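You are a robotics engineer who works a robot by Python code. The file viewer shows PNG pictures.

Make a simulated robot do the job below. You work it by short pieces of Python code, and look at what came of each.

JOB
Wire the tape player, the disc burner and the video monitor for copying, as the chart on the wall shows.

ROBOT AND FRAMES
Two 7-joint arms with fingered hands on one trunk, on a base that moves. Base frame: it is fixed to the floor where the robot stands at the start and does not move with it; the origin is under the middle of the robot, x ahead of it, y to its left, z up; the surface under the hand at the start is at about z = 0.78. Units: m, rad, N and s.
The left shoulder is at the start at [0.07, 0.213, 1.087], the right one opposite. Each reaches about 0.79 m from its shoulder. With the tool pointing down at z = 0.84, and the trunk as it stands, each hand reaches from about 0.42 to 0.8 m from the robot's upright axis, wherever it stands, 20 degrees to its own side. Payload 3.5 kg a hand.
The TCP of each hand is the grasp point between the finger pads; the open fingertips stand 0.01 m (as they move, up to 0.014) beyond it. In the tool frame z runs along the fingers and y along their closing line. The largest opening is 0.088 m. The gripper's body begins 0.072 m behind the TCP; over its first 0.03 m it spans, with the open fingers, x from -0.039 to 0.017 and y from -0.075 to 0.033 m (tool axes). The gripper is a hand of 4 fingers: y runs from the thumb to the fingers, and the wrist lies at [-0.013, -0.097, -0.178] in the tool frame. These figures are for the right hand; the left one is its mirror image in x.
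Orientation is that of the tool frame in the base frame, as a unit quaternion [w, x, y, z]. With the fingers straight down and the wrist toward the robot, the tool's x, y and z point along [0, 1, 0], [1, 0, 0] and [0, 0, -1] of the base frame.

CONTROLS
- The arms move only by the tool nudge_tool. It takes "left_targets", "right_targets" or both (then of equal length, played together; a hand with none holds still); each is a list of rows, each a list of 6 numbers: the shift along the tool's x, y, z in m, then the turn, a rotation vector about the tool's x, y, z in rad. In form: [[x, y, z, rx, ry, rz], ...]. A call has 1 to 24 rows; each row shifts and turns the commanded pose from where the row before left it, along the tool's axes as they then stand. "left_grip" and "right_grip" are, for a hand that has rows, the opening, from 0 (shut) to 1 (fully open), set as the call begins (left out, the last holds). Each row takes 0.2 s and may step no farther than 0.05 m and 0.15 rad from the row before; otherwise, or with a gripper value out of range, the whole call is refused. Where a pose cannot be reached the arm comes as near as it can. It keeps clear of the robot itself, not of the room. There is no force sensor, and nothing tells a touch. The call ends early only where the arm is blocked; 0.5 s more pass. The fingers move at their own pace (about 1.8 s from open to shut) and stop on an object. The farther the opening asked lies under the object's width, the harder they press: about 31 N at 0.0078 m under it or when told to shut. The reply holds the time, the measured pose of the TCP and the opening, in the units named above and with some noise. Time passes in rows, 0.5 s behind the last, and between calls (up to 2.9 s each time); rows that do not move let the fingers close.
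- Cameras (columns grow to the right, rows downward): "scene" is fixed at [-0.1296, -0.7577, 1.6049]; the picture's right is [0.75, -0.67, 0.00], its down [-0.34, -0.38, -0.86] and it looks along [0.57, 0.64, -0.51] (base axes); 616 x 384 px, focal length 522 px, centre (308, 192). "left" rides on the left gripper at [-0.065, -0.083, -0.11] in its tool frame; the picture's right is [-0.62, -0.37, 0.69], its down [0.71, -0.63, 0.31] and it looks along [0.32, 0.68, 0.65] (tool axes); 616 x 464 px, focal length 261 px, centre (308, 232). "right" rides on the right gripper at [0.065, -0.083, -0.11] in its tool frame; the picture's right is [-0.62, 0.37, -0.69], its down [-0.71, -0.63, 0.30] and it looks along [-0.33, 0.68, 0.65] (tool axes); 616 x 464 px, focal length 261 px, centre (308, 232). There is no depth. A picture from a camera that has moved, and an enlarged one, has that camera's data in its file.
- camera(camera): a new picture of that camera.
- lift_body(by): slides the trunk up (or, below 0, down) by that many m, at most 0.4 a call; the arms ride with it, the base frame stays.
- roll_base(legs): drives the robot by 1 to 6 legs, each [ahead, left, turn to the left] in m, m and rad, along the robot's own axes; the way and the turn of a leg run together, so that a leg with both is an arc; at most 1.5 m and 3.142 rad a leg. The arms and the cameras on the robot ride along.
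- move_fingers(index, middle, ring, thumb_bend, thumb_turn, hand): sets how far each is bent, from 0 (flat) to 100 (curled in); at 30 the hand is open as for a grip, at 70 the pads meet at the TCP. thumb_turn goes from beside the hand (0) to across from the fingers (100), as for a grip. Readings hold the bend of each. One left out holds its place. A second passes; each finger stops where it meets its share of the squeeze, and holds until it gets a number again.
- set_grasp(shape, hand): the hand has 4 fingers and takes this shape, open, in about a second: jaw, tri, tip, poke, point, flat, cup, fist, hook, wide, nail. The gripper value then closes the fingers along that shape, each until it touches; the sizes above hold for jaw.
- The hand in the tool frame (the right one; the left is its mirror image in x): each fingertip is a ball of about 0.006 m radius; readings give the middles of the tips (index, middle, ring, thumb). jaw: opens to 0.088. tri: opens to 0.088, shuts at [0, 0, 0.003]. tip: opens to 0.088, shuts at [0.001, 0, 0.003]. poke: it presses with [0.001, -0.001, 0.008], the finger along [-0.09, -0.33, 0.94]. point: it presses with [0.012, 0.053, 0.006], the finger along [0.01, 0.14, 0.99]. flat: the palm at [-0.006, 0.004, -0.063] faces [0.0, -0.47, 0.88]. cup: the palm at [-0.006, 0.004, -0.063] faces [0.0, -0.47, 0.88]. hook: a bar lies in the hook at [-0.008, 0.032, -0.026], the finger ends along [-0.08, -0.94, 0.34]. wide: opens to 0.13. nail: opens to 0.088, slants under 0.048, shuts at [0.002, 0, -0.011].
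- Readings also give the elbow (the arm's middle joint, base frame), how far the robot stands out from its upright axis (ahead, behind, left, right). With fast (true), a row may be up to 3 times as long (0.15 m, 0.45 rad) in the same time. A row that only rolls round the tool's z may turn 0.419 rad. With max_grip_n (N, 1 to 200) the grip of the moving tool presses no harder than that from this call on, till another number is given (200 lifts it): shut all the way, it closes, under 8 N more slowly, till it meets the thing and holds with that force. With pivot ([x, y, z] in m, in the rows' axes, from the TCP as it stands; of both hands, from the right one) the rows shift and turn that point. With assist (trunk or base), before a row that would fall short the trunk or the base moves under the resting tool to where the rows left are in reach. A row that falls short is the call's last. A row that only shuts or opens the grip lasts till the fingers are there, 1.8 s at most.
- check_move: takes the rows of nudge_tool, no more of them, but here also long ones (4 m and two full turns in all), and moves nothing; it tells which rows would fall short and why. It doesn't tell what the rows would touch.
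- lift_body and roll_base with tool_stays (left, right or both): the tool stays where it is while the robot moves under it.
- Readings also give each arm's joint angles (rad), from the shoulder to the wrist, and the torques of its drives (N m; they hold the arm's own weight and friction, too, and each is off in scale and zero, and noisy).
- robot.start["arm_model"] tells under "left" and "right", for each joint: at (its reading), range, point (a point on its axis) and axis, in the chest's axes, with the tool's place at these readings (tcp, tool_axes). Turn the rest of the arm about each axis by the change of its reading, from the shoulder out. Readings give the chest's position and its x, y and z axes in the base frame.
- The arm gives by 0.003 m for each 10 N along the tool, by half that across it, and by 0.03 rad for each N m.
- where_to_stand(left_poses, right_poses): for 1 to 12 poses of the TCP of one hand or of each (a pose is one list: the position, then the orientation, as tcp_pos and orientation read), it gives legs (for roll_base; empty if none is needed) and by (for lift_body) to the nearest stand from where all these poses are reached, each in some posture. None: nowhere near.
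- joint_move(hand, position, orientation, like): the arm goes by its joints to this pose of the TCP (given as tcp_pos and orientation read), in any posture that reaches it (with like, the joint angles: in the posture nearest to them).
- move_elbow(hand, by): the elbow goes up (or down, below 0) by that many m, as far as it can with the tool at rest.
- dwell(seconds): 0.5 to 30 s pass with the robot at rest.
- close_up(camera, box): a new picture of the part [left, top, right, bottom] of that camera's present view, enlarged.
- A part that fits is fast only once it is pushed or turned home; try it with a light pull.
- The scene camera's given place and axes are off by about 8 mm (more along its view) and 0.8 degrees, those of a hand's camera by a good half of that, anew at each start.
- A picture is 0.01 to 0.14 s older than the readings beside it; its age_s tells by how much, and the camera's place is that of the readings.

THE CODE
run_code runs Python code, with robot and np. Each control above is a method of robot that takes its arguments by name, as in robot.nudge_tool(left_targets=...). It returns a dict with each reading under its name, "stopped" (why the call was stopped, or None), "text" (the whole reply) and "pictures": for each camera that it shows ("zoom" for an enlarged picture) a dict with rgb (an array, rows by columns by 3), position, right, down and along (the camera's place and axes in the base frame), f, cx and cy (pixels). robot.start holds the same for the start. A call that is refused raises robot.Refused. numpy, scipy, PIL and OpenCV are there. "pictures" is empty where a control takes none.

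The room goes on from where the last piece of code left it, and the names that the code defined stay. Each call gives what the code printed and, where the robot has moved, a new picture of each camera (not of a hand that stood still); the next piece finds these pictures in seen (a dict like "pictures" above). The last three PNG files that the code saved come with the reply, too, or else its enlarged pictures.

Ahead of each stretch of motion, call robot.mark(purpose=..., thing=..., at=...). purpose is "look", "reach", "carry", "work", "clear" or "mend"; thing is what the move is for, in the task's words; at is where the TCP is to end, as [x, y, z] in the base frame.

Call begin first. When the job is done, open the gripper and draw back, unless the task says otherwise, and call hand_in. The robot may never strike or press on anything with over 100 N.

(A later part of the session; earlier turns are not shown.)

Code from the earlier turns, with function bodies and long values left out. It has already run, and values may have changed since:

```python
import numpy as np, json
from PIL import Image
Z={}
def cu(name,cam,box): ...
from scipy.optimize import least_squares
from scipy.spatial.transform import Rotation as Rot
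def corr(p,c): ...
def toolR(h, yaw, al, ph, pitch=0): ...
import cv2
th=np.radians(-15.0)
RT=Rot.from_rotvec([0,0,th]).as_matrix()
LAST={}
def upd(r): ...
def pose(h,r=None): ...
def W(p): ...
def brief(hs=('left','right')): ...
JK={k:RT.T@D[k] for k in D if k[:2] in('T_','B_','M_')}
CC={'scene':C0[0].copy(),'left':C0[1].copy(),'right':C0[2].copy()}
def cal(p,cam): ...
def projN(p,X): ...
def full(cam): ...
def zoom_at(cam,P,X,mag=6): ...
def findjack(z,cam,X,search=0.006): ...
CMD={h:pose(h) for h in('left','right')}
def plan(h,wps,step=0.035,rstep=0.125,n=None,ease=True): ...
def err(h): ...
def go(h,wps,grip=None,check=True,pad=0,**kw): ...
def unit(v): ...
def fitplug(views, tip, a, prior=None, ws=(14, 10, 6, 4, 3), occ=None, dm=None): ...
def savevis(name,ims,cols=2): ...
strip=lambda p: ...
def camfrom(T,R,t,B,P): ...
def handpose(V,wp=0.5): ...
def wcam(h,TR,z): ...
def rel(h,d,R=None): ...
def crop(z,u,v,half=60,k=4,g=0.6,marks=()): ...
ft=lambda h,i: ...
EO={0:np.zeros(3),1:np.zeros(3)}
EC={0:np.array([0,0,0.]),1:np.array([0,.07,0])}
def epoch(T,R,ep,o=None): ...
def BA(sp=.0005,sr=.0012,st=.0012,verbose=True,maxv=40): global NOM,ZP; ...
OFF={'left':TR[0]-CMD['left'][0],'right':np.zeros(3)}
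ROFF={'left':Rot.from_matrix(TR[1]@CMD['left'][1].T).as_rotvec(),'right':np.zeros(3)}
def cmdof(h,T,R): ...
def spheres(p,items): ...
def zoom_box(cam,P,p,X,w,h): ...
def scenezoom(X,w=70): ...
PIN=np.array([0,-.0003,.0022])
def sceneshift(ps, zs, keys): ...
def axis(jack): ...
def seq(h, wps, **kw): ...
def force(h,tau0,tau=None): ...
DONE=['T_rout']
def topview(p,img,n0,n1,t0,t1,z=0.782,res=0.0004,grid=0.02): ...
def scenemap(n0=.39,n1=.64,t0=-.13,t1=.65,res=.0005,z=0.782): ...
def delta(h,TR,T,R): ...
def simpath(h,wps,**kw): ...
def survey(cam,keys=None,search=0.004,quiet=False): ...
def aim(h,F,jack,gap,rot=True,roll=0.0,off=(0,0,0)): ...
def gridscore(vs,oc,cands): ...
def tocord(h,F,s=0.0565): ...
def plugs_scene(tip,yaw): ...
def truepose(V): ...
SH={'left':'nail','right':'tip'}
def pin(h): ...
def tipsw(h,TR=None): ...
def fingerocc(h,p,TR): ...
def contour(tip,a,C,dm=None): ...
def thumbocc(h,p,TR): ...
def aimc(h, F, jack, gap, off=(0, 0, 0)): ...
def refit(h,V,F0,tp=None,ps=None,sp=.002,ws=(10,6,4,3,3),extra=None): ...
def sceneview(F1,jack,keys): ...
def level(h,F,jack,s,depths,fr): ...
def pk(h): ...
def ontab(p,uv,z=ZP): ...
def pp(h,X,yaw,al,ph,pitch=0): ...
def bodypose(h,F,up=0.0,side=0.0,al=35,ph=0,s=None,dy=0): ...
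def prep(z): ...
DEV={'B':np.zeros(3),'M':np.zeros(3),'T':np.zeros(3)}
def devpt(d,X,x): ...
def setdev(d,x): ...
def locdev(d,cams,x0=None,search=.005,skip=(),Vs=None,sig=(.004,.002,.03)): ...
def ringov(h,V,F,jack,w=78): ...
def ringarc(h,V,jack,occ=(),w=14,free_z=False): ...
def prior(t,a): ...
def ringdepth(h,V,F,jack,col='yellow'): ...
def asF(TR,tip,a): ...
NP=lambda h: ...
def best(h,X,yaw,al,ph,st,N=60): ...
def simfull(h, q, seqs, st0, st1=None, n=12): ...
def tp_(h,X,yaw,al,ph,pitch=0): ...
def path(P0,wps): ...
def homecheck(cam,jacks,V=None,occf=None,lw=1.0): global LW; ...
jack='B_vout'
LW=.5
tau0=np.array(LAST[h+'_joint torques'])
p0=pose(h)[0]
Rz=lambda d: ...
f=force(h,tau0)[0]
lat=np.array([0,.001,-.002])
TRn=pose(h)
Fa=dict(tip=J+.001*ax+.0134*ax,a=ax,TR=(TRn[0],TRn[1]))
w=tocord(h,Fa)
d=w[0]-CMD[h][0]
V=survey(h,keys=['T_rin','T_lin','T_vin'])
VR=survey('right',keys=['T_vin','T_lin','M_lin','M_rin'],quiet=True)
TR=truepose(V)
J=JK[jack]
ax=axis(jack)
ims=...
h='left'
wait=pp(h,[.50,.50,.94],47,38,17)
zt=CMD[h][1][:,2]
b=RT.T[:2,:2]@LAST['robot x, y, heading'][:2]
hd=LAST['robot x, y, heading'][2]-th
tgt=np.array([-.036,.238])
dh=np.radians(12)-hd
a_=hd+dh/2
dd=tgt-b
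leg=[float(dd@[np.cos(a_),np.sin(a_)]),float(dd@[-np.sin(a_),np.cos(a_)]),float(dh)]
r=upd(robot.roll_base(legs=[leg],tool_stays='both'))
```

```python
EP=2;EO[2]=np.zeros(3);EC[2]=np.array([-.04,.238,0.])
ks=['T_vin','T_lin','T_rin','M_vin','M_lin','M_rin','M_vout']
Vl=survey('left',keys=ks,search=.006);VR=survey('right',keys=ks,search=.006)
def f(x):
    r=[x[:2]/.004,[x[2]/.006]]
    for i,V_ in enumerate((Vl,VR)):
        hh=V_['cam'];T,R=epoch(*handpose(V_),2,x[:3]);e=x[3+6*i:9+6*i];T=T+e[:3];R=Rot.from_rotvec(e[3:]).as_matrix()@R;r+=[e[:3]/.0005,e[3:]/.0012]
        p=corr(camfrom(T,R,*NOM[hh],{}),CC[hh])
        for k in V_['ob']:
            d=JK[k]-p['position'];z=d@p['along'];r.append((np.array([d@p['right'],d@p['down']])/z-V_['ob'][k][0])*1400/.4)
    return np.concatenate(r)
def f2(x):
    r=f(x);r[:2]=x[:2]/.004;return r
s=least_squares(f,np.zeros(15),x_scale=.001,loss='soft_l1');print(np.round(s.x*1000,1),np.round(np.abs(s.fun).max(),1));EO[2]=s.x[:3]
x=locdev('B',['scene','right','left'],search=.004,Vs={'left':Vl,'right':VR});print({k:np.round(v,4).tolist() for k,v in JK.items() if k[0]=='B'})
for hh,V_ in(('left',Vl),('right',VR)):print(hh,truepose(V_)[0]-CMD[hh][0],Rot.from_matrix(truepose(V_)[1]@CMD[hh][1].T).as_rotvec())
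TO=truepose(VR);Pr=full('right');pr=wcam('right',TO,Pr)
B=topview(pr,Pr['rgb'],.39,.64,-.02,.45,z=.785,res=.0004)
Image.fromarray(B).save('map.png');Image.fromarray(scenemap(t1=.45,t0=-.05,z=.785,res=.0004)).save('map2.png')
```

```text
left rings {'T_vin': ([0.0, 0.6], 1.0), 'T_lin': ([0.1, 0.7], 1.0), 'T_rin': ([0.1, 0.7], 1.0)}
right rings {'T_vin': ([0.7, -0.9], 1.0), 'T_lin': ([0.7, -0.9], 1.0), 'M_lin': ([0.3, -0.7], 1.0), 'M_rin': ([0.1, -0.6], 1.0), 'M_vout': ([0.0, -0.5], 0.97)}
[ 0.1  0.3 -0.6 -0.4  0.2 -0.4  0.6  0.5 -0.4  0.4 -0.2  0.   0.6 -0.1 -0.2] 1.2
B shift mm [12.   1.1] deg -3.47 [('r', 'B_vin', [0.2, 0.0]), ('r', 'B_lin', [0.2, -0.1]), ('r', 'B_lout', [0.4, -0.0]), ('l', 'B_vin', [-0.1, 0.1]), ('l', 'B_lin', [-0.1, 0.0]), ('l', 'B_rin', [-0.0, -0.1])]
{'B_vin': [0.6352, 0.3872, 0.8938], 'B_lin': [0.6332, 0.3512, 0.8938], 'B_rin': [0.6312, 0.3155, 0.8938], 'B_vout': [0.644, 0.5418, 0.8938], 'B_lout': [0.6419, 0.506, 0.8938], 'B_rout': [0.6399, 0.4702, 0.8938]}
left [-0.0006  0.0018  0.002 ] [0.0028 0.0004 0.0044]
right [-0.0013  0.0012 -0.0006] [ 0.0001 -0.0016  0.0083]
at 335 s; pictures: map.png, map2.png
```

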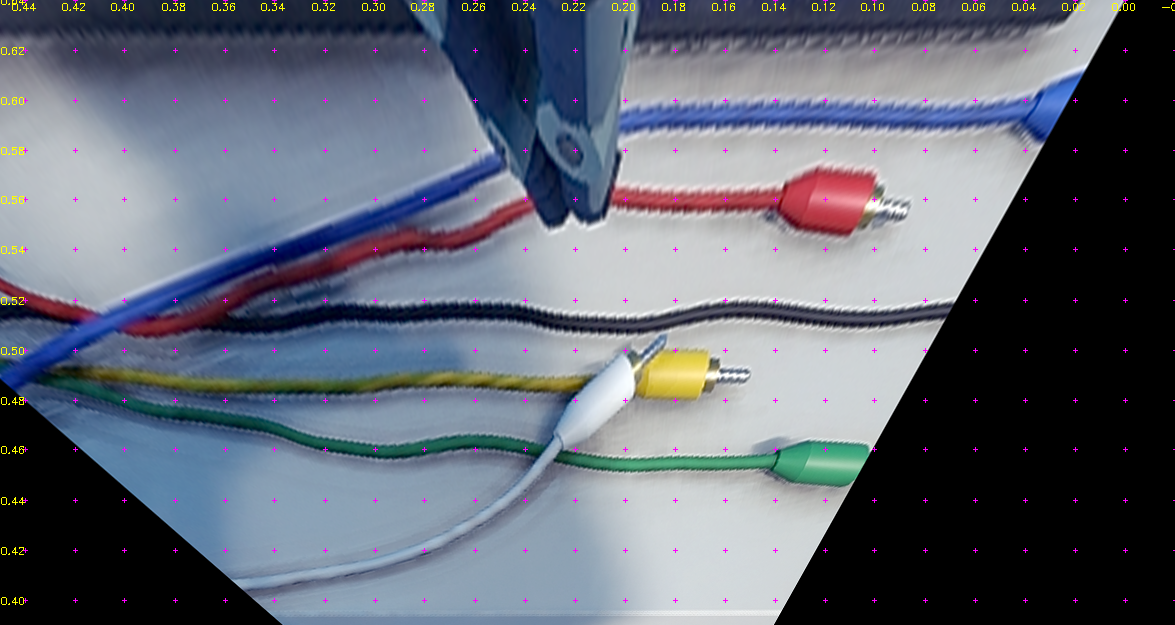

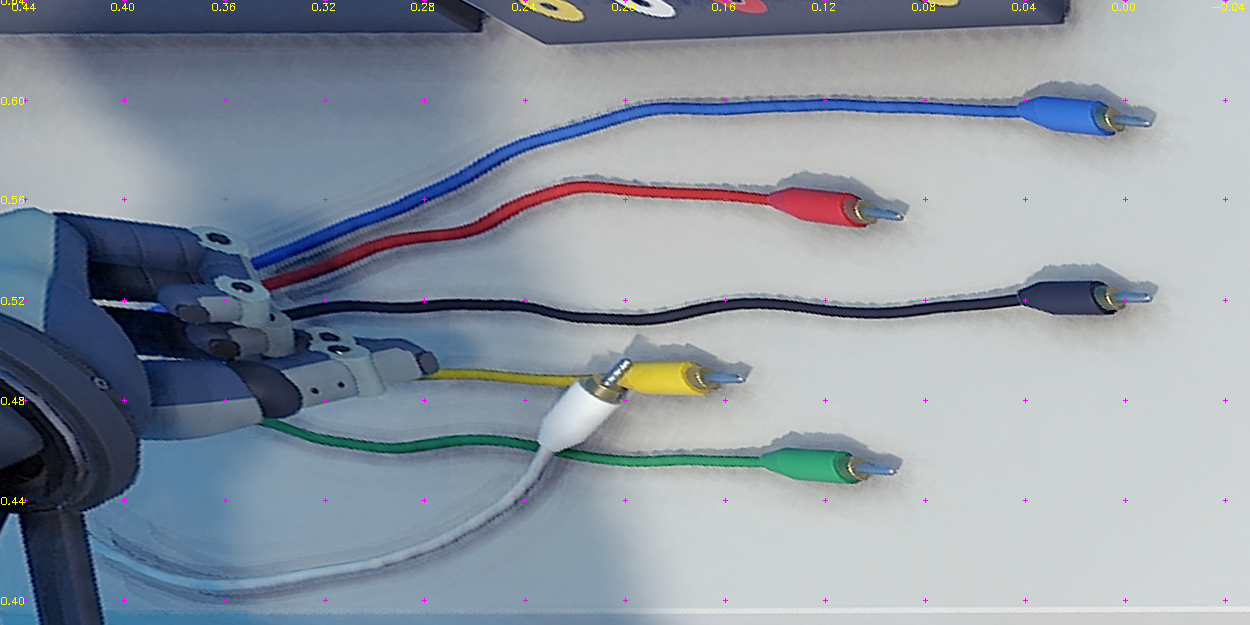

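```python
for hh in CMD:
    CMD[hh]=(pose(hh)[0]-OFF[hh],Rot.from_rotvec(-ROFF[hh]).as_matrix()@pose(hh)[1])
def freefit(h,V,tip,a,lw=1.2,scene=True,zp=None,ws=(14,10,6,4,3),occ=True):
    global LW
    LW=lw;TR=truepose(V);P=full(h);c=tip-.025*a;z=zoom_box(h,P,wcam(h,TR,P),c,130,98);p=wcam(h,TR,z);vs=[(p,z)];oc=[thumbocc(h,p,TR) if occ else []]
    if scene:zs=scenezoom(c,50);vs.append((cal(zs,'scene'),zs));oc.append([])
    F=fitplug(vs,tip,a,ws=ws,occ=oc,prior=zp);F['TR']=TR;savevis('fit',F['vis'])
    print('plug',F['tip'],'yaw,pitch',np.round(np.degrees([np.arctan2(F['a'][1],F['a'][0]),np.arcsin(F['a'][2])]),1),'body',F['tip']-.036*F['a'],'inl',round(F['inl'],2));return F
def tri(*obs):
    A=np.zeros((3,3));b=np.zeros(3)
    for p,uv in obs:
        d=unit(p['along']+(uv[0]-p['cx'])/p['f']*p['right']+(uv[1]-p['cy'])/p['f']*p['down']);M=np.eye(3)-np.outer(d,d);A+=M;b+=M@p['position']
    return np.linalg.solve(A,b)
ps=cal(Z['S0'],'scene')
tw=tri((pr,projN(pr,np.array([.5062,.1835,.785]))),(ps,projN(ps,np.array([.4965,.198,.785]))))
rw=tri((pr,projN(pr,np.array([.4625,.2265,.785]))),(ps,projN(ps,np.array([.4598,.2335,.785]))));print(tw,rw,np.linalg.norm(tw-rw))
FW=freefit('right',VR,tw,unit(tw-rw),ws=(10,6,4,3))
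```

```text
[0.4918 0.187  0.7948] [0.457  0.2267 0.7904] 0.05295210921268358
plug [0.4908 0.1872 0.795 ] yaw,pitch [-53.2   8.1] body [0.4694 0.2157 0.7899] inl 0.8
at 338 s; pictures: fit.png
```

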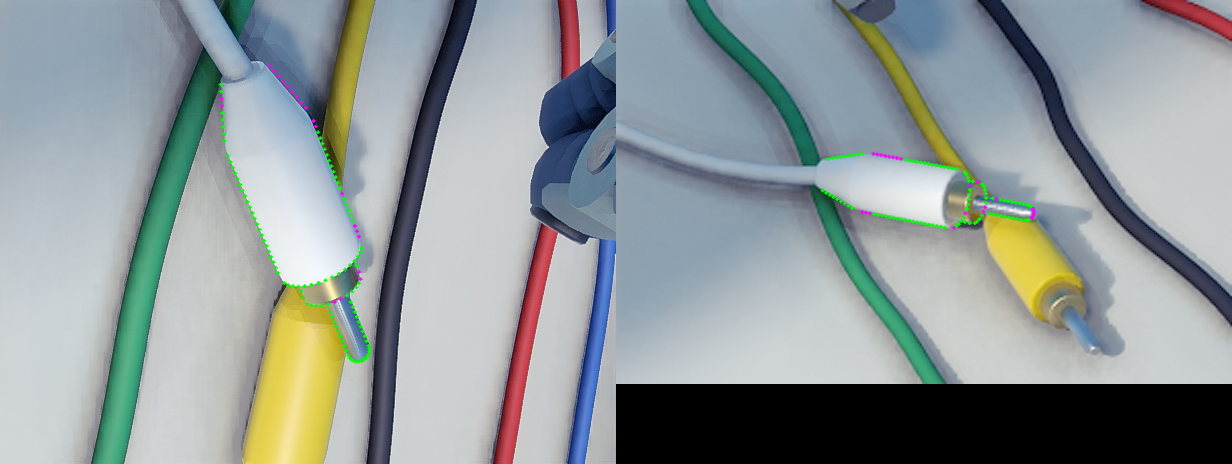

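```python
def prep(z):
    I=cv2.GaussianBlur(z['rgb'].astype('f4'),(0,0),1.0);R_,G_,B_=I[...,0],I[...,1],I[...,2]
    return np.stack([255*(I.mean(2)/255)**.7*z.get('lw',LW),130*(G_-B_)/(G_+B_+10),110*(R_-G_)/(R_+G_+10)],-1).astype('f4')
def snap(h,keys,X,box=(116,87),scene=None,other=None,okeys=()):
    # all pictures back to back, no computing between
    def one(cam,keys,X,box):
        P=full(cam);p=cal(P,cam);H,Wd=P['rgb'].shape[:2];zs={}
        z=zoom_box(cam,P,p,X,*box) if X is not None else None
        for k in keys:
            d=JK[k]-p['position']
            if d@p['along']<0.05 or abs(unit(d)[0])<0.3:continue
            u,v=projN(p,JK[k]);rp=p['f']*0.011/(d@p['along'])
            if rp<u<Wd-rp and rp<v<H-rp:zs[k]=zoom_at(cam,P,JK[k],min(6,H/(rp*3.5)))
        return dict(cam=cam,P0=P,z=z,zs=zs,pose=pose(cam),ep=EP)
    S=dict(own=one(h,keys,X,box))
    if scene is not None:S['scene']=scenezoom(scene,50)
    if other is not None:S['other']=one(other,okeys,X,(103,78))
    return S
def ringsV(s,search=.004,quiet=False):
    cam=s['cam'];p=cal(s['P0'],cam);c={}
    for k,z in s['zs'].items():
        j=findjack(z,cam,JK[k],search)
        if j['good']>(0.78 if k[0]!='M' else 0.7) and abs(j['R']-.00853)<.00025:c[k]=(j,z)
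    ob={}
    if c:
        ds={k:c[k][0]['X']-JK[k] for k in c};b=max(c,key=lambda k:c[k][0]['good'])
        for k,(j,z) in c.items():
            if np.linalg.norm(ds[k]-ds[b])<0.001+0.01*np.linalg.norm(JK[k]-JK[b]):ob[k]=((j['uv']-[z['cx'],z['cy']])/z['f'],j['R']/np.linalg.norm(j['X']-p['position']))
        if not quiet:print(cam,'rings',{k:(np.round(ds[k][1:]*1000,1).tolist(),k in ob) for k in c})
    else:print(cam,'no rings')
    return dict(cam=cam,P=strip(s['P0']),ob=ob,pose=s['pose'],ep=s['ep'])
def plugpose(h,F,al,s=.036,up=0.,ph=0,dy=0,side=0.):
    a=F['a'];R=toolR(h,np.degrees(np.arctan2(a[1],a[0]))+dy,al,ph,np.degrees(np.arcsin(a[2])));return F['tip']-s*a+[0,0,up]-R@pin(h)+side*R[:,1],R
h='right';SH['right']='nail'
T,R=plugpose(h,FW,37,up=.014)
robot.mark(purpose='reach',thing="white cable's right plug",at=[float(x) for x in W(T)])
upd(robot.set_grasp(shape='nail',hand='right'))
wps=[cmdof(h,T,R)];res=simpath(h,wps,step=.02)
go(h,wps,grip=.22,n=7)
brief(('right',));print(tipsw(h))
S=snap(h,['T_vin','T_lin','T_rin','M_vin','M_lin','M_rin'],FW['tip']-.03*FW['a'],scene=FW['tip']-.025*FW['a']);V=ringsV(S['own']);TR=truepose(V)
p=wcam(h,TR,S['own']['z']);LW=1.2
G=fitplug([(p,S['own']['z'])],FW['tip'],FW['a'],ws=(10,6,4,3),occ=[thumbocc(h,p,TR)],prior=lambda t,a:np.r_[(t-FW['tip'])/.0007,(a-FW['a'])/.02]);G['TR']=TR
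print(G['tip'],G['tip']-FW['tip'],G['inl'],'true-cmd',TR[0]-CMD[h][0]);savevis('fit',[G['vis'][0],S['scene']['rgb']])
```

```text
max t {'elb': np.float64(0.156), 'j5': np.float64(0.284), 'wr': np.float64(0.244), 'j7': np.float64(0.239), 'cam': np.float64(0.258), 'tcp': np.float64(0.223)} min cam z 0.828 err 0.0 q end [ 1.91 -0.12  0.71  1.95  1.35  0.67 -0.09]
every row is in reach
7 rows; off mm [-1.  1. -0.] mrad [-1.3 -6.7  2.2] stopped None | []
t 341.1 stopped None base [-0.0405  0.2378] 12.59 out [0.617, 0.265, 0.281, 0.274] chest z 1.0871
right [0.475  0.2094 0.7963] gap 0.0236 q [1.955, -0.185, 0.649, 1.969, 1.3, 0.634, -0.04] elb [0.3323 0.1714 1.1734] 
   tips [[0.0019, 0.0157, -0.0101], [-0.0069, -0.0026, -0.0386], [-0.0204, -0.0063, -0.0472], [0.001, -0.0176, -0.0108]] [71.0, 93.0, 95.0, 50.0, 100.0]
[[0.4825, 0.2256, 0.8021], [0.4559, 0.2055, 0.8031]]
right rings {'T_vin': ([0.8, -1.0], True), 'T_lin': ([1.0, -1.0], True), 'T_rin': ([1.1, -1.0], True)}
[0.4919 0.1863 0.7941] [ 0.0011 -0.0009 -0.0008] 0.9047619047619048 true-cmd [-0.001   0.0011  0.0002]
at 341 s; pictures: scene, right, fit.png
```

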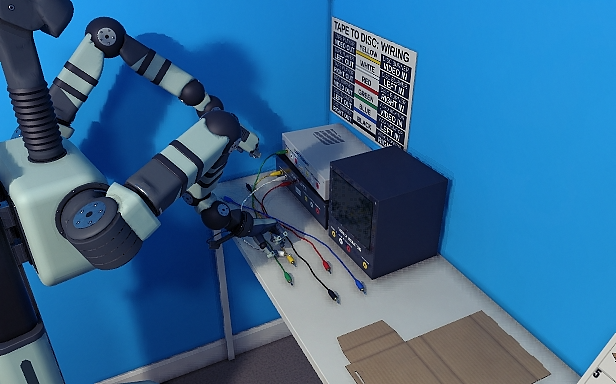

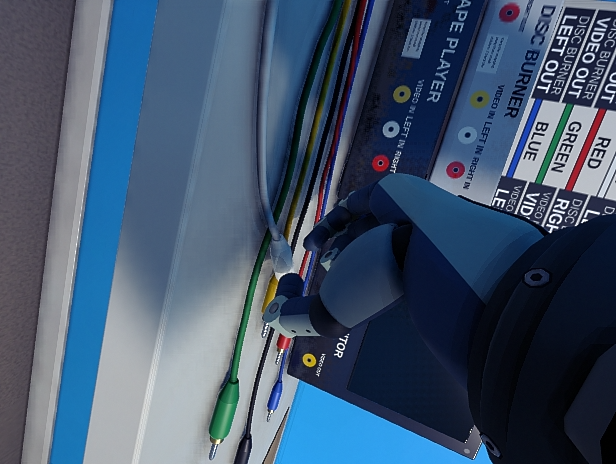

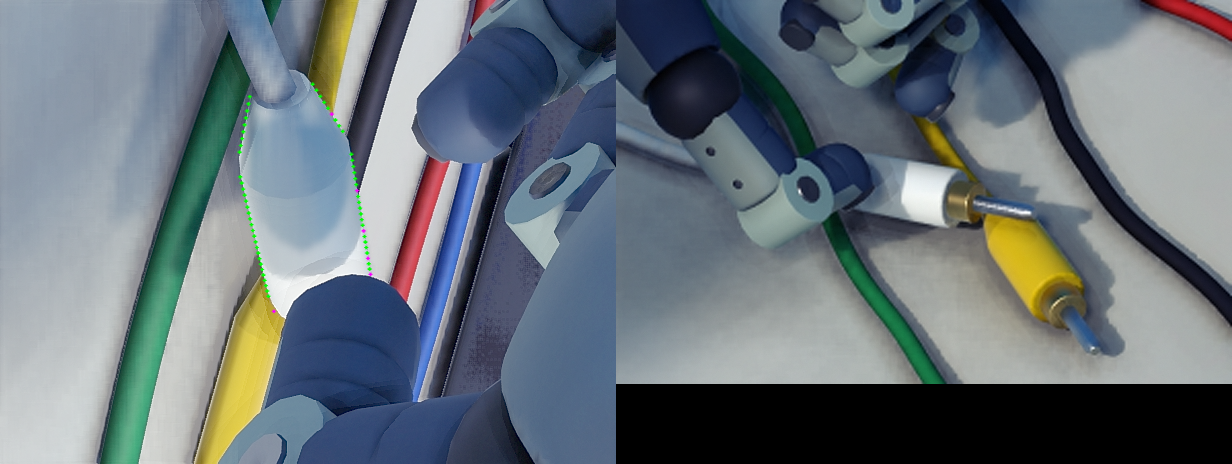

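```python
h='right'
def pin(h):return np.array([-.002 if h=='left' else .002,-.0008,-.0112]) if SH[h]=='nail' else PIN
G['tip']=0.5*(G['tip']+FW['tip']);G['a']=unit(G['a']+FW['a'])
T,R=plugpose(h,G,37,up=-.0022);print(T-TR[0])
tau0=np.array(LAST[h+'_joint torques'])
go(h,[delta(h,TR,T,R)],n=3,check=False);print(pose(h)[0],tipsw(h),force(h,tau0)[0])
cu('a',h,[240,215,356,302]);Z['c']=scenezoom(G['tip']-.03*G['a'],40)
seq(h,[rel(h,[0,0,0])]*5,right_grip=0.0,max_grip_n=5)
print(pose(h)[0],tipsw(h),force(h,tau0)[0],LAST[h+'_finger_gap'],ft(h,0),ft(h,3))
cu('b',h,[240,215,356,302]);Z['d']=scenezoom(G['tip']-.03*G['a'],40)
savevis('g',[(255*(Z[k]['rgb']/255.)**.7).astype('u1') for k in'abcd'])
```

```text
[ 0.0014 -0.0011 -0.0157]
3 rows; off mm [-1.3  0.1  1. ] mrad [-2.7 -6.8 -1.8] stopped None | []
[0.476  0.2074 0.7817] [[0.4824, 0.2236, 0.7882], [0.4573, 0.2062, 0.7892]] [-0.1783 -0.0372 -3.9483]
5 rows; off mm [-0.5  0.8  1.8] mrad [  2.4 -11.4  -2. ] stopped None tau [10.13, 0.44, 2.63, 0.4, 0.25, -0.28, 0.12] tips [ 0.0026  0.0119 -0.0105] [ 0.0007 -0.0093 -0.012 ]
[0.4768 0.2081 0.7825] [[0.4809, 0.2226, 0.7881], [0.4639, 0.2098, 0.7904]] [-1.9231 -0.7826 -3.7799] 0.0118 [ 0.0026  0.0119 -0.0105] [ 0.0007 -0.0093 -0.012 ]
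at 345 s; pictures: scene, right, g.png
```

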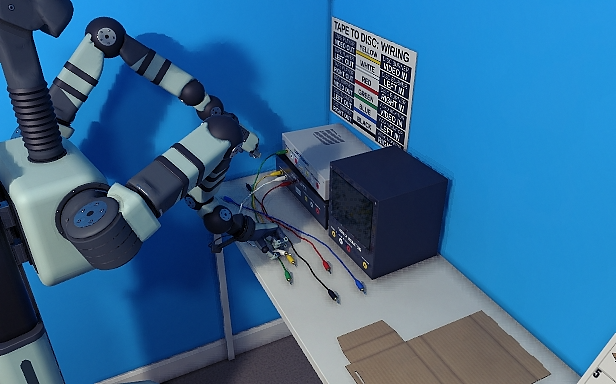

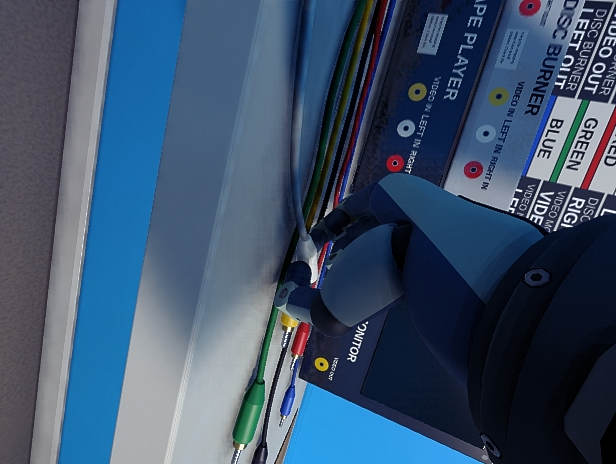

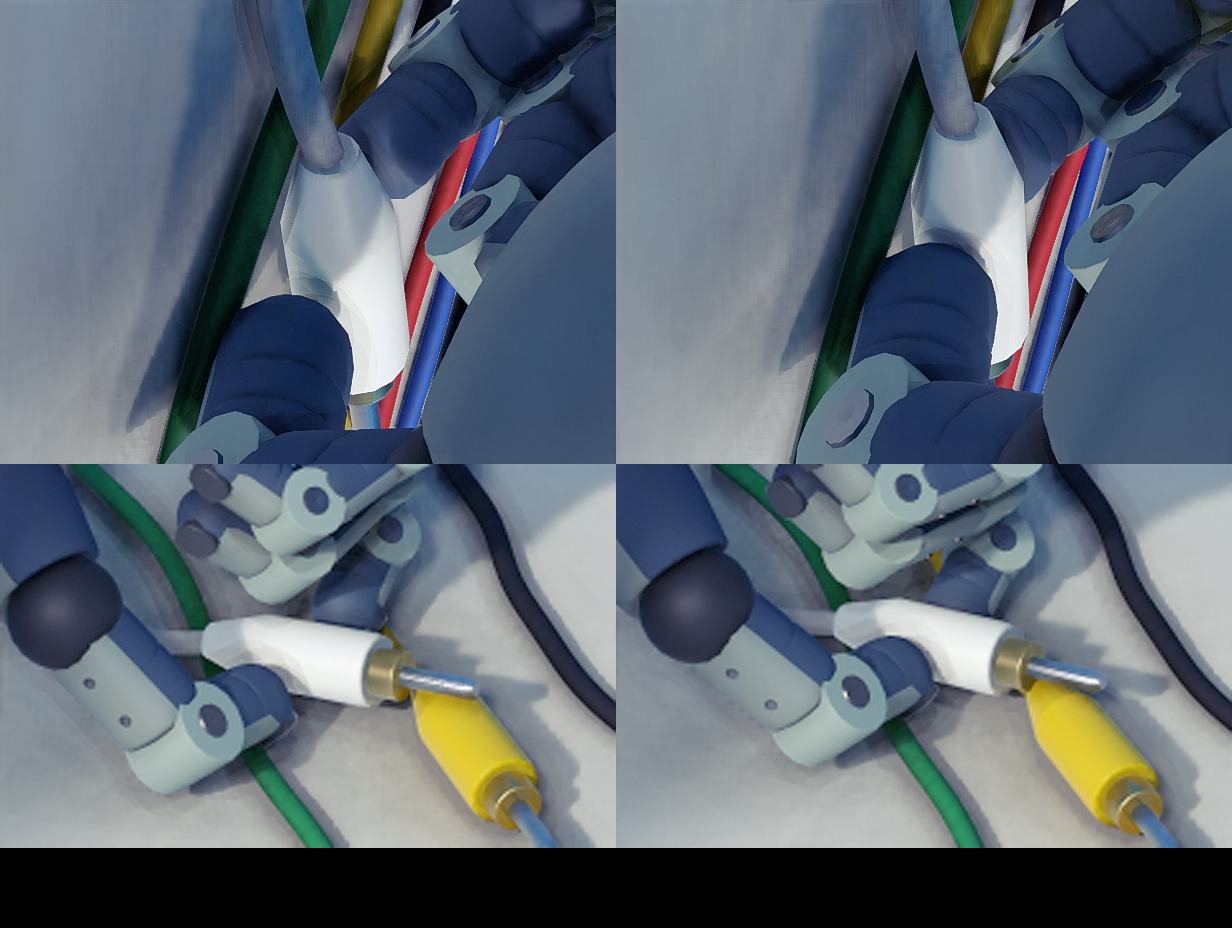

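```python
def fitheld(h,S,al,s0=.036,F0=None,jack=None,lw=1.2,piv=np.arange(-9,31,3.),inj=False,usescene=True,dm=None,show=True):
    V=ringsV(S['own']);TR=truepose(V);z=S['own']['z'];z['lw']=lw;p=wcam(h,TR,z);sg=1 if h=='left' else -1;m=TR[0]+TR[1]@(0.5*(ft(h,0)+ft(h,3)))
    vs=[(p,z)];oc=[thumbocc(h,p,TR)]
    if F0 is None:
        A=lambda al,y:TR[1]@np.array([sg*np.cos(np.radians(al))*np.cos(np.radians(y)),np.sin(np.radians(y)),np.sin(np.radians(al))*np.cos(np.radians(y))]);c=[]
        for pv in piv:
            for y in(-6,-2,2,6):
                aa=A(al-pv,y);u=np.cross(aa,TR[1][:,1])
                for s in(s0-.003,s0-.001,s0+.001,s0+.003):
                    for o in(-.003,-.002,-.001,0,.001,.002,.003):c.append((m+s*aa+o*u,aa))
        tip,a=c[int(gridscore(vs,oc,c).argmax())]
    else:tip,a=TR[0]+TR[1]@F0['tl'],TR[1]@F0['al']
    J=JK[jack];ax=axis(jack)
    def prior(t,a):
        d=m-t;r=np.r_[(d-(d@a)*a)/.002,a@TR[1][:,1]/.06]
        return np.r_[r,((J-t)-((J-t)@a)*a)/.0007] if inj else r
    F=fitplug(vs,tip,a,ws=(10,6,4,3,3),occ=oc,prior=prior,dm=dm)
    def rep(nm,F):
        d=m-F['tip'];print(nm,'jack-tip',np.round((J-F['tip'])*1000,1),'yaw,pitch',np.round(np.degrees([np.arctan2(F['a'][1],F['a'][0])-np.arctan2(ax[1],ax[0]),np.arcsin(F['a'][2])]),1),'alpha',round(np.degrees(np.arctan2((TR[1].T@F['a'])[2],abs((TR[1].T@F['a'])[0]))),1),'s',round(-d@F['a']*1000,1),'off',np.round((d-(d@F['a'])*F['a'])*1000,1),'inl',round(F['inl'],2),F['n'])
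    rep('own ',F);ims=[F['vis'][0]];F1=F
    if 'scene' in S:
        zs=S['scene'];zs['lw']=1.3;ps=sceneshift(cal(zs,'scene'),zs,[k for k in JK if k not in DONE and k[0]==jack[0]])
        if usescene:
            so=fingerocc(h,ps,TR)+thumbocc(h,ps,TR)+[spheres(ps,[(J+.0008*ax,.0024),(J+.014*ax,.0024)])]
            F=fitplug(vs+[(ps,zs)],F['tip'],F['a'],ws=(8,5,3,3),occ=oc+[so],prior=prior,dm=dm);rep('both',F);ims=[F['vis'][0]]
        u,v=projN(ps,0.5*(F['tip']+J)-.008*ax);ims.append(crop(zs,u,v,77,4,marks=[(*q,.1) for q in projN(ps,contour(F['tip'],F['a'],ps['position'])[0])]+[(*projN(ps,J),1)]));F['ps']=ps;F['uv0']=(u-77,v-77)
    F.update(TR=TR,tl=TR[1].T@(F['tip']-TR[0]),al=TR[1].T@F['a'],vs=vs,oc=oc,prior=prior,own=F1,V=V,depth=(F['tip']-J)@ax)
    if show:savevis('fit',ims,3)
    return F
h='right';jack='B_lin';J=JK[jack];ax=axis(jack);yj=np.degrees(np.arctan2(ax[1],ax[0]))
wps=[rel(h,[0,0,.02]),pp(h,[.50,.265,.862],-36,38,8,4),pp(h,[.553,.332,.895],-12,36,17),pp(h,J-.048*ax,yj,34,20)]
res=simpath(h,wps,step=.03,rstep=.14);print(len(res))
robot.mark(purpose='carry',thing="white cable's right plug to the disc burner's LEFT IN",at=[float(x) for x in W(wps[-1][0])])
r=go(h,wps,step=.03,rstep=.14,max_grip_n=4);assert r is not None
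S=snap(h,['B_vin','B_rout','B_lout','T_vin','T_lin'],J-.044*ax,scene=J-.012*ax)
F=fitheld(h,S,37,jack=jack);print(ft(h,0),ft(h,3),LAST[h+'_joint angles'])
```

```text
max t {'elb': np.float64(0.166), 'j5': np.float64(0.296), 'wr': np.float64(0.319), 'j7': np.float64(0.336), 'cam': np.float64(0.299), 'tcp': np.float64(0.351)} min cam z 0.83 err 0.0 q end [ 2.06 -0.04  0.71  1.24  0.51 -0.21 -1.66]
every row is in reach
10
10 rows; off mm [-4.7  0.1  2.3] mrad [ 1.  -8.8  0.2] stopped None | []
right rings {'T_vin': ([0.0, -2.0], True), 'T_lin': ([-0.0, -2.1], True)}
own  jack-tip [15.5 -3.5  0.7] yaw,pitch [-0.4 -0.9] alpha 35.2 s 35.2 off [-0.1 -1.4 -0.1] inl 0.96 55
both jack-tip [16.2 -2.6 -0.3] yaw,pitch [-1.  -0.2] alpha 34.8 s 34.6 off [-0.1 -0.8 -0.8] inl 0.87 79
[ 0.0026  0.0119 -0.0105] [ 0.0018 -0.0091 -0.0115] [2.096, -0.052, 0.674, 1.29, 0.48, -0.195, -1.616]
at 347 s; pictures: scene, right, fit.png
```

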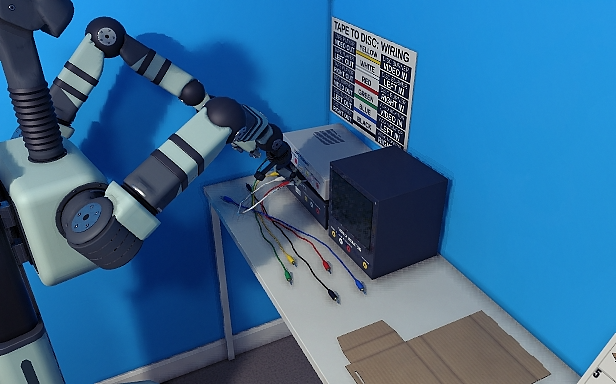

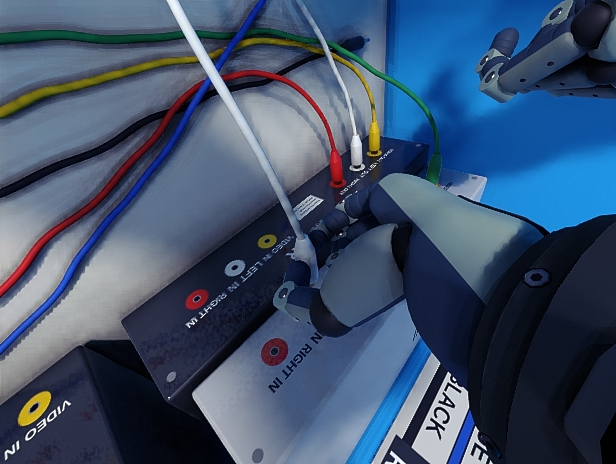

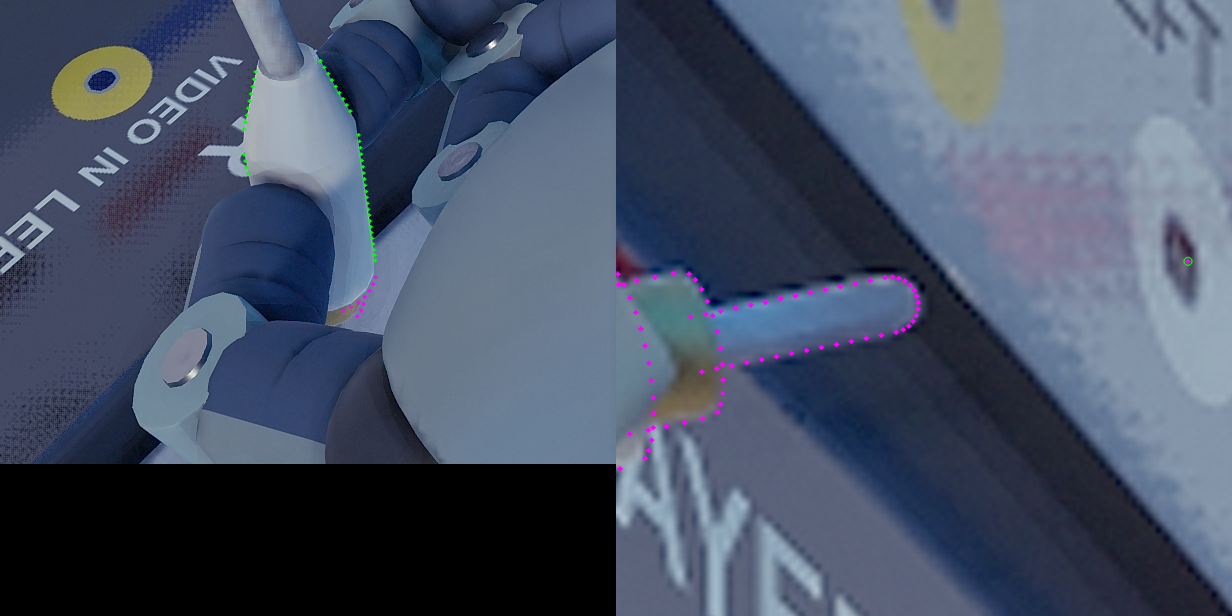

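```python
w=aim(h,F,jack,0.0028);print(w[0]-CMD[h][0])
robot.mark(purpose='work',thing="white cable's right plug into the disc burner's LEFT IN",at=[float(x) for x in W(w[0]+[.027,0,0])])
go(h,[w],n=3,check=False)
S=snap(h,['B_rin','T_vin','T_lin'],J-.035*ax,scene=J-.006*ax)
F1=fitheld(h,S,37,jack=jack,F0=F)
```

```text
[ 0.0135 -0.0029 -0.0005]
3 rows; off mm [-2.7 -0.  -0. ] mrad [ 0.7 -3.  -0.8] stopped None | []
right rings {'B_rin': ([0.2, -1.2], True), 'T_vin': ([0.4, -1.4], True), 'T_lin': ([0.3, -1.4], True)}
own  jack-tip [ 0.9 -1.6  1.2] yaw,pitch [ 0.7 -1.1] alpha 35.4 s 35.0 off [-0.1 -1.2 -0.3] inl 1.0 55
both jack-tip [ 1.2 -1.5  1. ] yaw,pitch [ 1.  -1.2] alpha 35.4 s 34.8 off [-0.1 -1.  -0.5] inl 0.91 65
at 348 s; pictures: scene, right, fit.png
```

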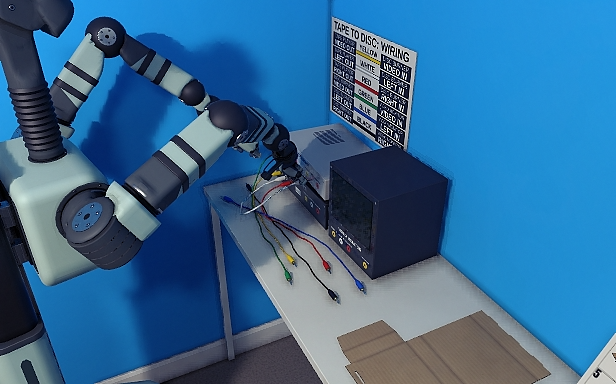

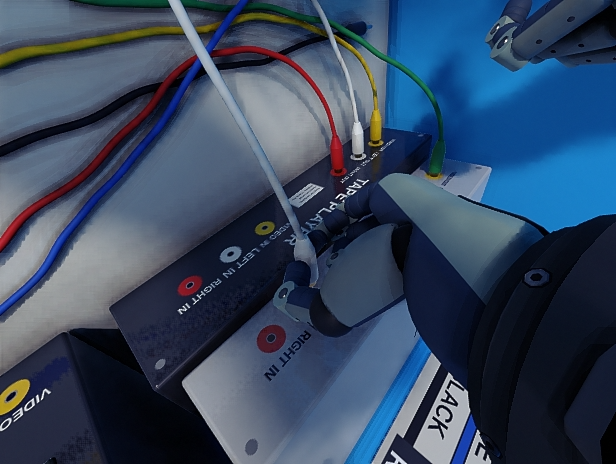

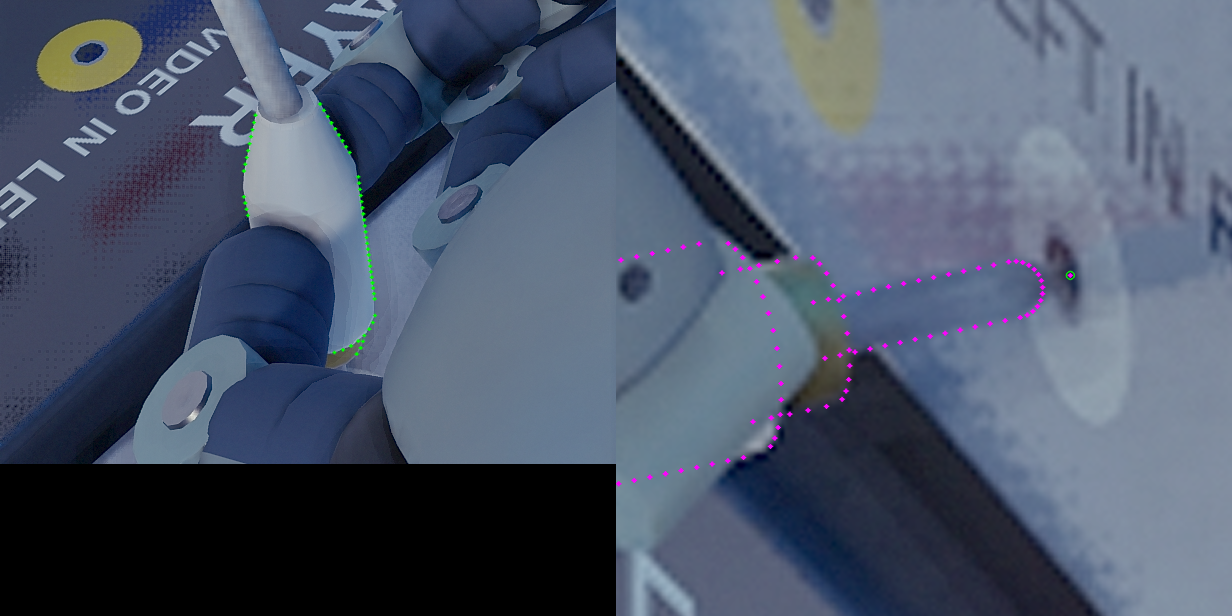

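```python
def enter(h,F,jack,adv=.0085,gain=1.2,N=9):
    global tau0
    J=JK[jack];ax=axis(jack);tau0=np.array(LAST[h+'_joint torques']);e=J-(F['tip']-.0016*F['a']);g=e@ax-.0016;lat=(e-(e@ax)*ax)*gain
    seq(h,[rel(h,lat*k+ax*d) for k,d in((1,0),(1,max(g,0)*.6+.0002),(1,g+.002),(1,g+.005),(1,g+adv))],max_grip_n=N);f=force(h,tau0)[0];print('force',f,LAST[h+'_finger_gap']);return f
f=enter(h,F1,jack,adv=.008)
S=snap(h,['B_rin','T_vin','T_lin'],J-.03*ax,scene=J-.006*ax)
F2=fitheld(h,S,37,jack=jack,F0=F1,inj=True)
```

```text
5 rows; off mm [-2.8  0.3 -0.1] mrad [ 1.7 -4.   3.9] stopped None tau [16.13, 2.08, 2.67, -5.58, -0.01, 0.88, -0.03] tips [ 0.0037  0.0109 -0.0116] [ 0.0032 -0.0077 -0.0132]
force [ 3.1554 -0.4468  0.3562] 0.0104
right rings {'B_rin': ([0.9, -1.6], True), 'T_vin': ([1.1, -1.7], True), 'T_lin': ([1.0, -1.7], True)}
own  jack-tip [-6.  -0.6  0.7] yaw,pitch [ 0.4 -1.3] alpha 35.8 s 35.5 off [-0.1 -1.5 -0.1] inl 1.0 47
both jack-tip [-5.2 -0.4  0.5] yaw,pitch [ 1.  -2.1] alpha 36.3 s 34.7 off [-0.1 -0.9 -0.7] inl 0.78 46
at 350 s; pictures: scene, right, fit.png
```

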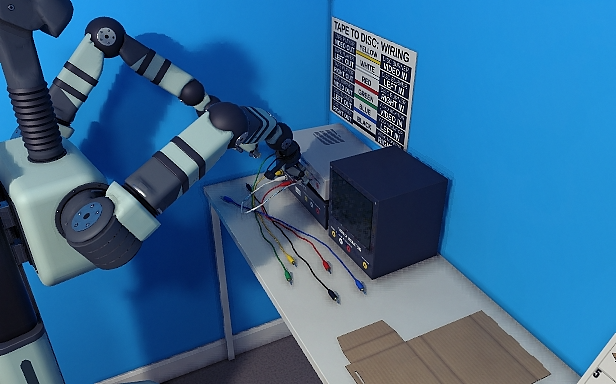

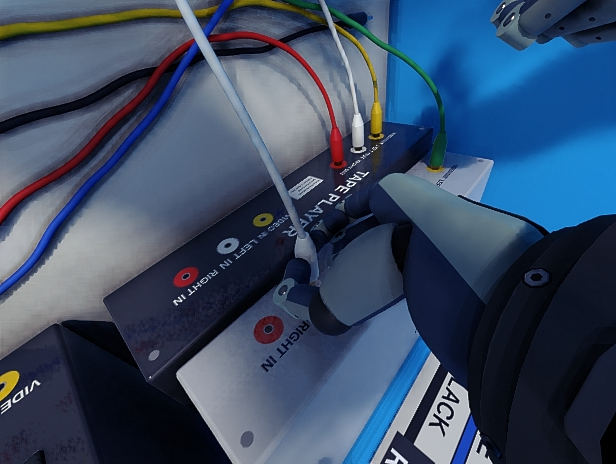

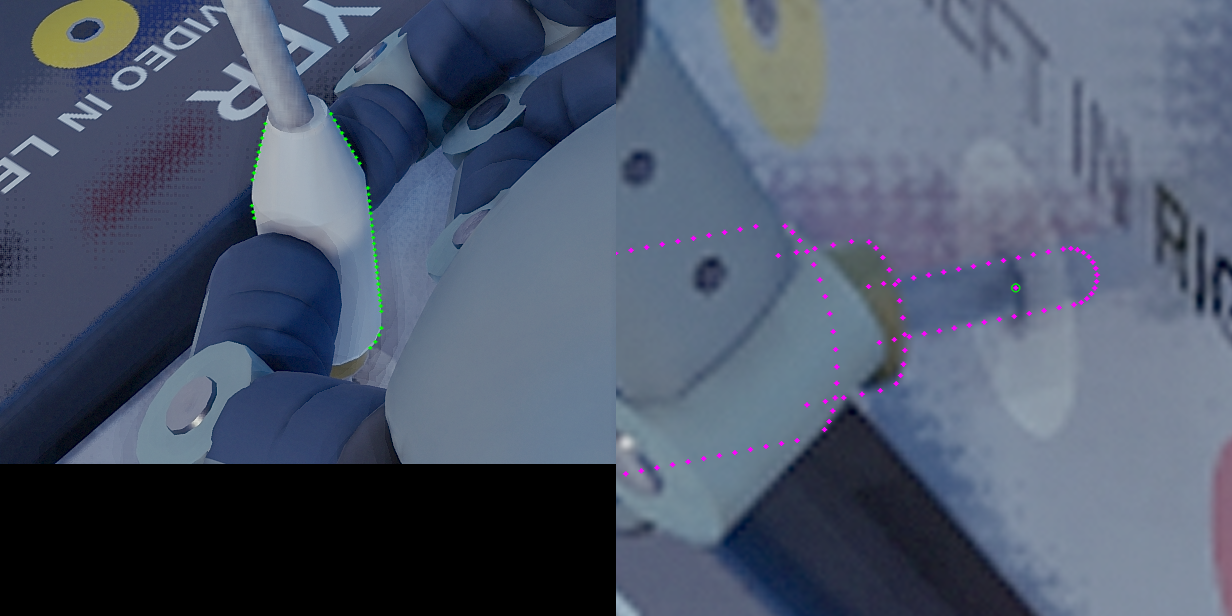

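```python
def about(h,d,tilt=0,yaw=0):
    # shift by d, tilt the hand back about its closing line and yaw it, both about the pinch
    P,R=CMD[h];sg=1 if h=='left' else -1;Q=Rot.from_rotvec([0,0,np.radians(yaw)]).as_matrix()@Rot.from_rotvec(R[:,1]*np.radians(tilt)*sg).as_matrix()
    c=P+R@pin(h);Rn=Q@R;return c+np.array(d)-Rn@pin(h),Rn
w=about('right',[0,0,0],7,0);print(np.round(w[1]-toolR('right',yj,41,20),2))
assert np.abs(w[1]-toolR('right',yj,41,20)).max()<.06
def press(h,jack,adv,tilt=0,yaw=0,lat=(0,0,0),fmin=8.,N=20,dirn=None):
    ax=axis(jack) if dirn is None else dirn;n=max(4,int(np.ceil(adv/.0042))+1);ks=np.r_[.25,np.arange(1,n)]/(n-1);ks[0]=min(ks[0],.06);p0=pose(h)[0]
    seq(h,[about(h,ax*adv*k+np.array(lat)*min(1,2*k),tilt*min(1,k*2.5),yaw*k) for k in ks],max_grip_n=N);f=force(h,tau0)[0];print('force',f,'moved',np.round((pose(h)[0]-p0)*1000,1),LAST[h+'_finger_gap'])
    return f@ax
f=press(h,jack,.025,tilt=7,yaw=3,dirn=unit([1,-.03,0]))
cu('a',h,[240,215,356,302]);Z['c']=scenezoom(J+[.006,0,0],50)
if f<7.5:
    seq(h,[rel(h,[.0025*k,0,0]) for k in(1,2)]);f=force(h,tau0)[0];print('force',f);f=f[0]
    cu('a',h,[240,215,356,302]);Z['c']=scenezoom(J+[.006,0,0],50)
seq(h,[rel(h,[-(f*.00072+.0035)*k,0,0]) for k in(.35,.7,1)]);print('pull',force(h,tau0)[0],LAST[h+'_finger_gap'])
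cu('b',h,[240,215,356,302]);Z['d']=scenezoom(J+[.006,0,0],50)
savevis('g',[(255*(Z[k]['rgb']/255.)**.7).astype('u1') for k in'abcd'])
```

```text
[[ 0.   -0.01  0.01]
 [-0.01  0.    0.01]
 [-0.   -0.    0.  ]]
7 rows; off mm [-7.3 -2.2 -2. ] mrad [-8.6  0.1 10.2] stopped None tau [20.06, 2.72, 3.84, -10.14, -1.35, 3.05, -0.19] tips [ 0.003   0.0092 -0.0121] [ 0.005  -0.007  -0.0141]
force [13.6103  5.9153  3.0549] moved [21.5 -2.5 -0.9] 0.0097
3 rows; off mm [ 2.3 -2.6 -2.7] mrad [-3.3 -7.5  0.3] stopped None tau [17.24, -1.13, 6.33, -3.17, -1.12, -0.1, 0.16] tips [ 0.0031  0.0101 -0.011 ] [ 0.0013 -0.0067 -0.0128]
pull [-5.9999  1.8179  4.3496] 0.0069
at 353 s; pictures: scene, right, g.png
```

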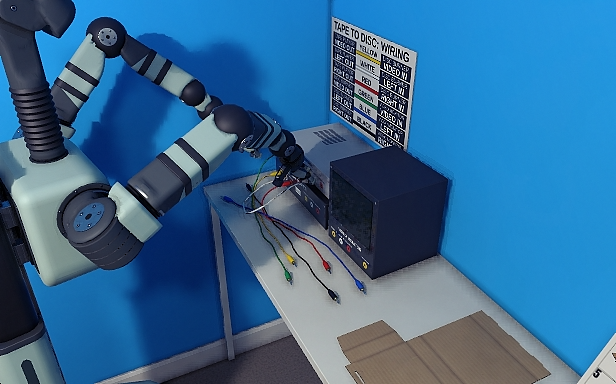

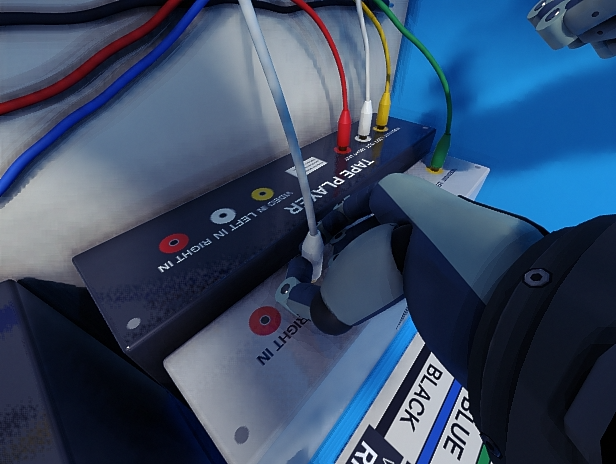

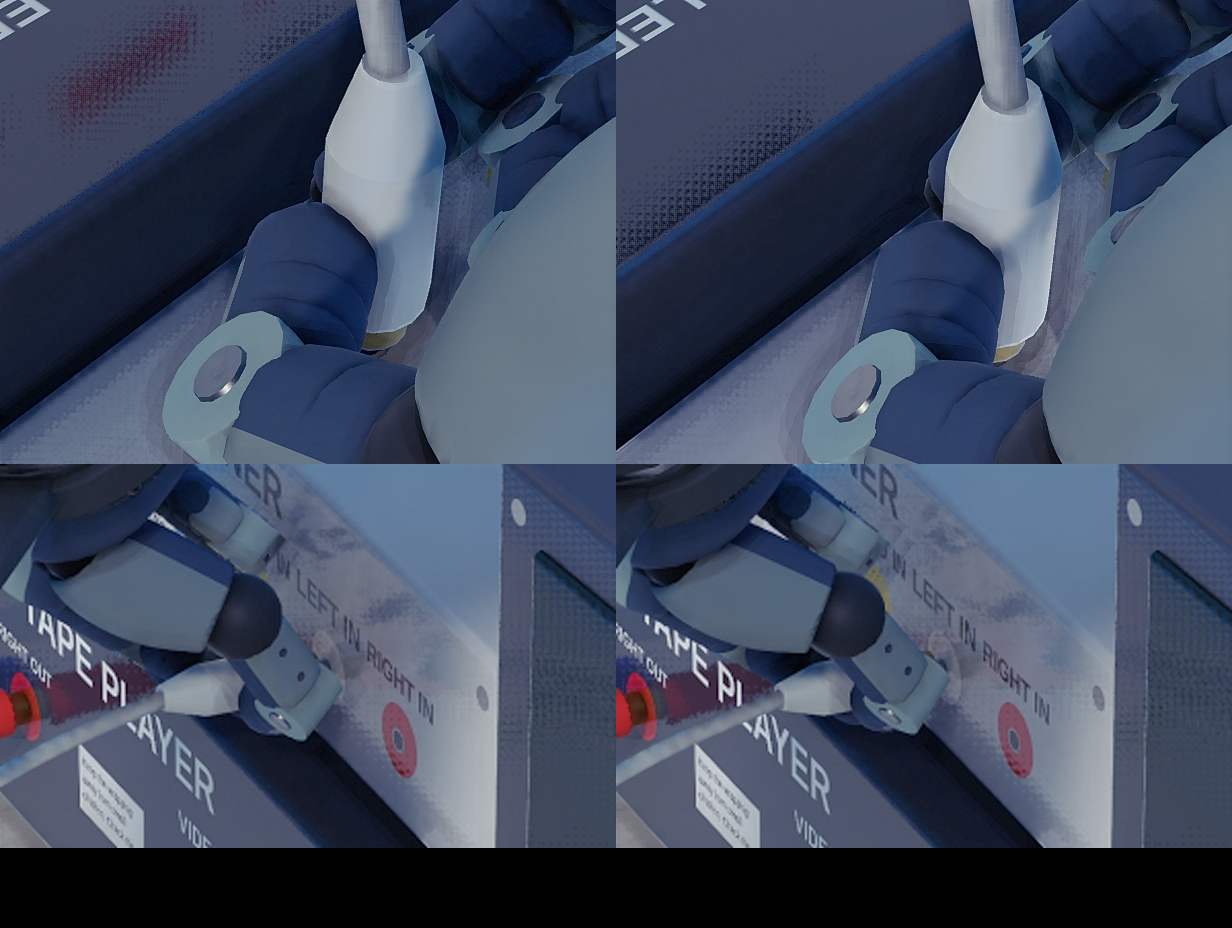

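```python
DONE.append('B_lin')
LW=.6;FY=plugs_scene((.489,.152),-90)
def leave(h,wps,neutral=(.003,0,0),g=.22,lift=.024,step=.035,rstep=.14,dry=False):
    old=CMD[h];r0=CMD[h][1];d=r0.T@np.array(neutral)/2;CMD[h]=rel(h,neutral)
    rows,out=plan(h,[rel(h,-CMD[h][1][:,2]*lift)]+wps,step=step,rstep=rstep);CMD[h]=old
    rows=[[*map(float,d),0,0,0]]*2+rows;c=robot.check_move(**{h+'_targets':rows})['text']
    if 'every row is in reach' not in c or dry:print('NOT MOVED',c[:600]);return None
    r=upd(robot.nudge_tool(**{h+'_targets':rows,h+'_grip':g},max_grip_n=7));CMD[h]=out[-1];print(len(rows),'rows',np.round(err(h),1),r['stopped'],LAST[h+'_joint angles']);return r
h='right'
T,R=bodypose(h,FY,up=.015,al=35,s=.0365,ph=-1)
wps=[pp(h,[.575,.31,.925],-20,38,14),pp(h,[.51,.225,.86],-68,35,4),cmdof(h,T,R)]
res=simpath(h,wps,step=.035,rstep=.14)
robot.mark(purpose='reach',thing="yellow cable's right plug",at=[float(x) for x in W(T)])
r=leave(h,wps,neutral=(.003,-.001,-.002),g=.2)
```

```text
Traceback (most recent call last):
  File "code164", line 2, in <module>
    LW=.6;FY=plugs_scene((.489,.152),-90)
             ~~~~~~~~~~~^^^^^^^^^^^^^^^^^
  File "code83", line 4, in plugs_scene
    zs=scenezoom(np.array(tip)-.025*ang2a(np.radians(yaw),0),55);ps=cal(zs,'scene');c=[]
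                 ~~~~~~~~~~~~~^~~~~~~~~~~~~~~~~~~~~~~~~~~~~~
ValueError: operands could not be broadcast together with shapes (2,) (3,)
at 353 s; pictures: none, as the robot has not moved
```

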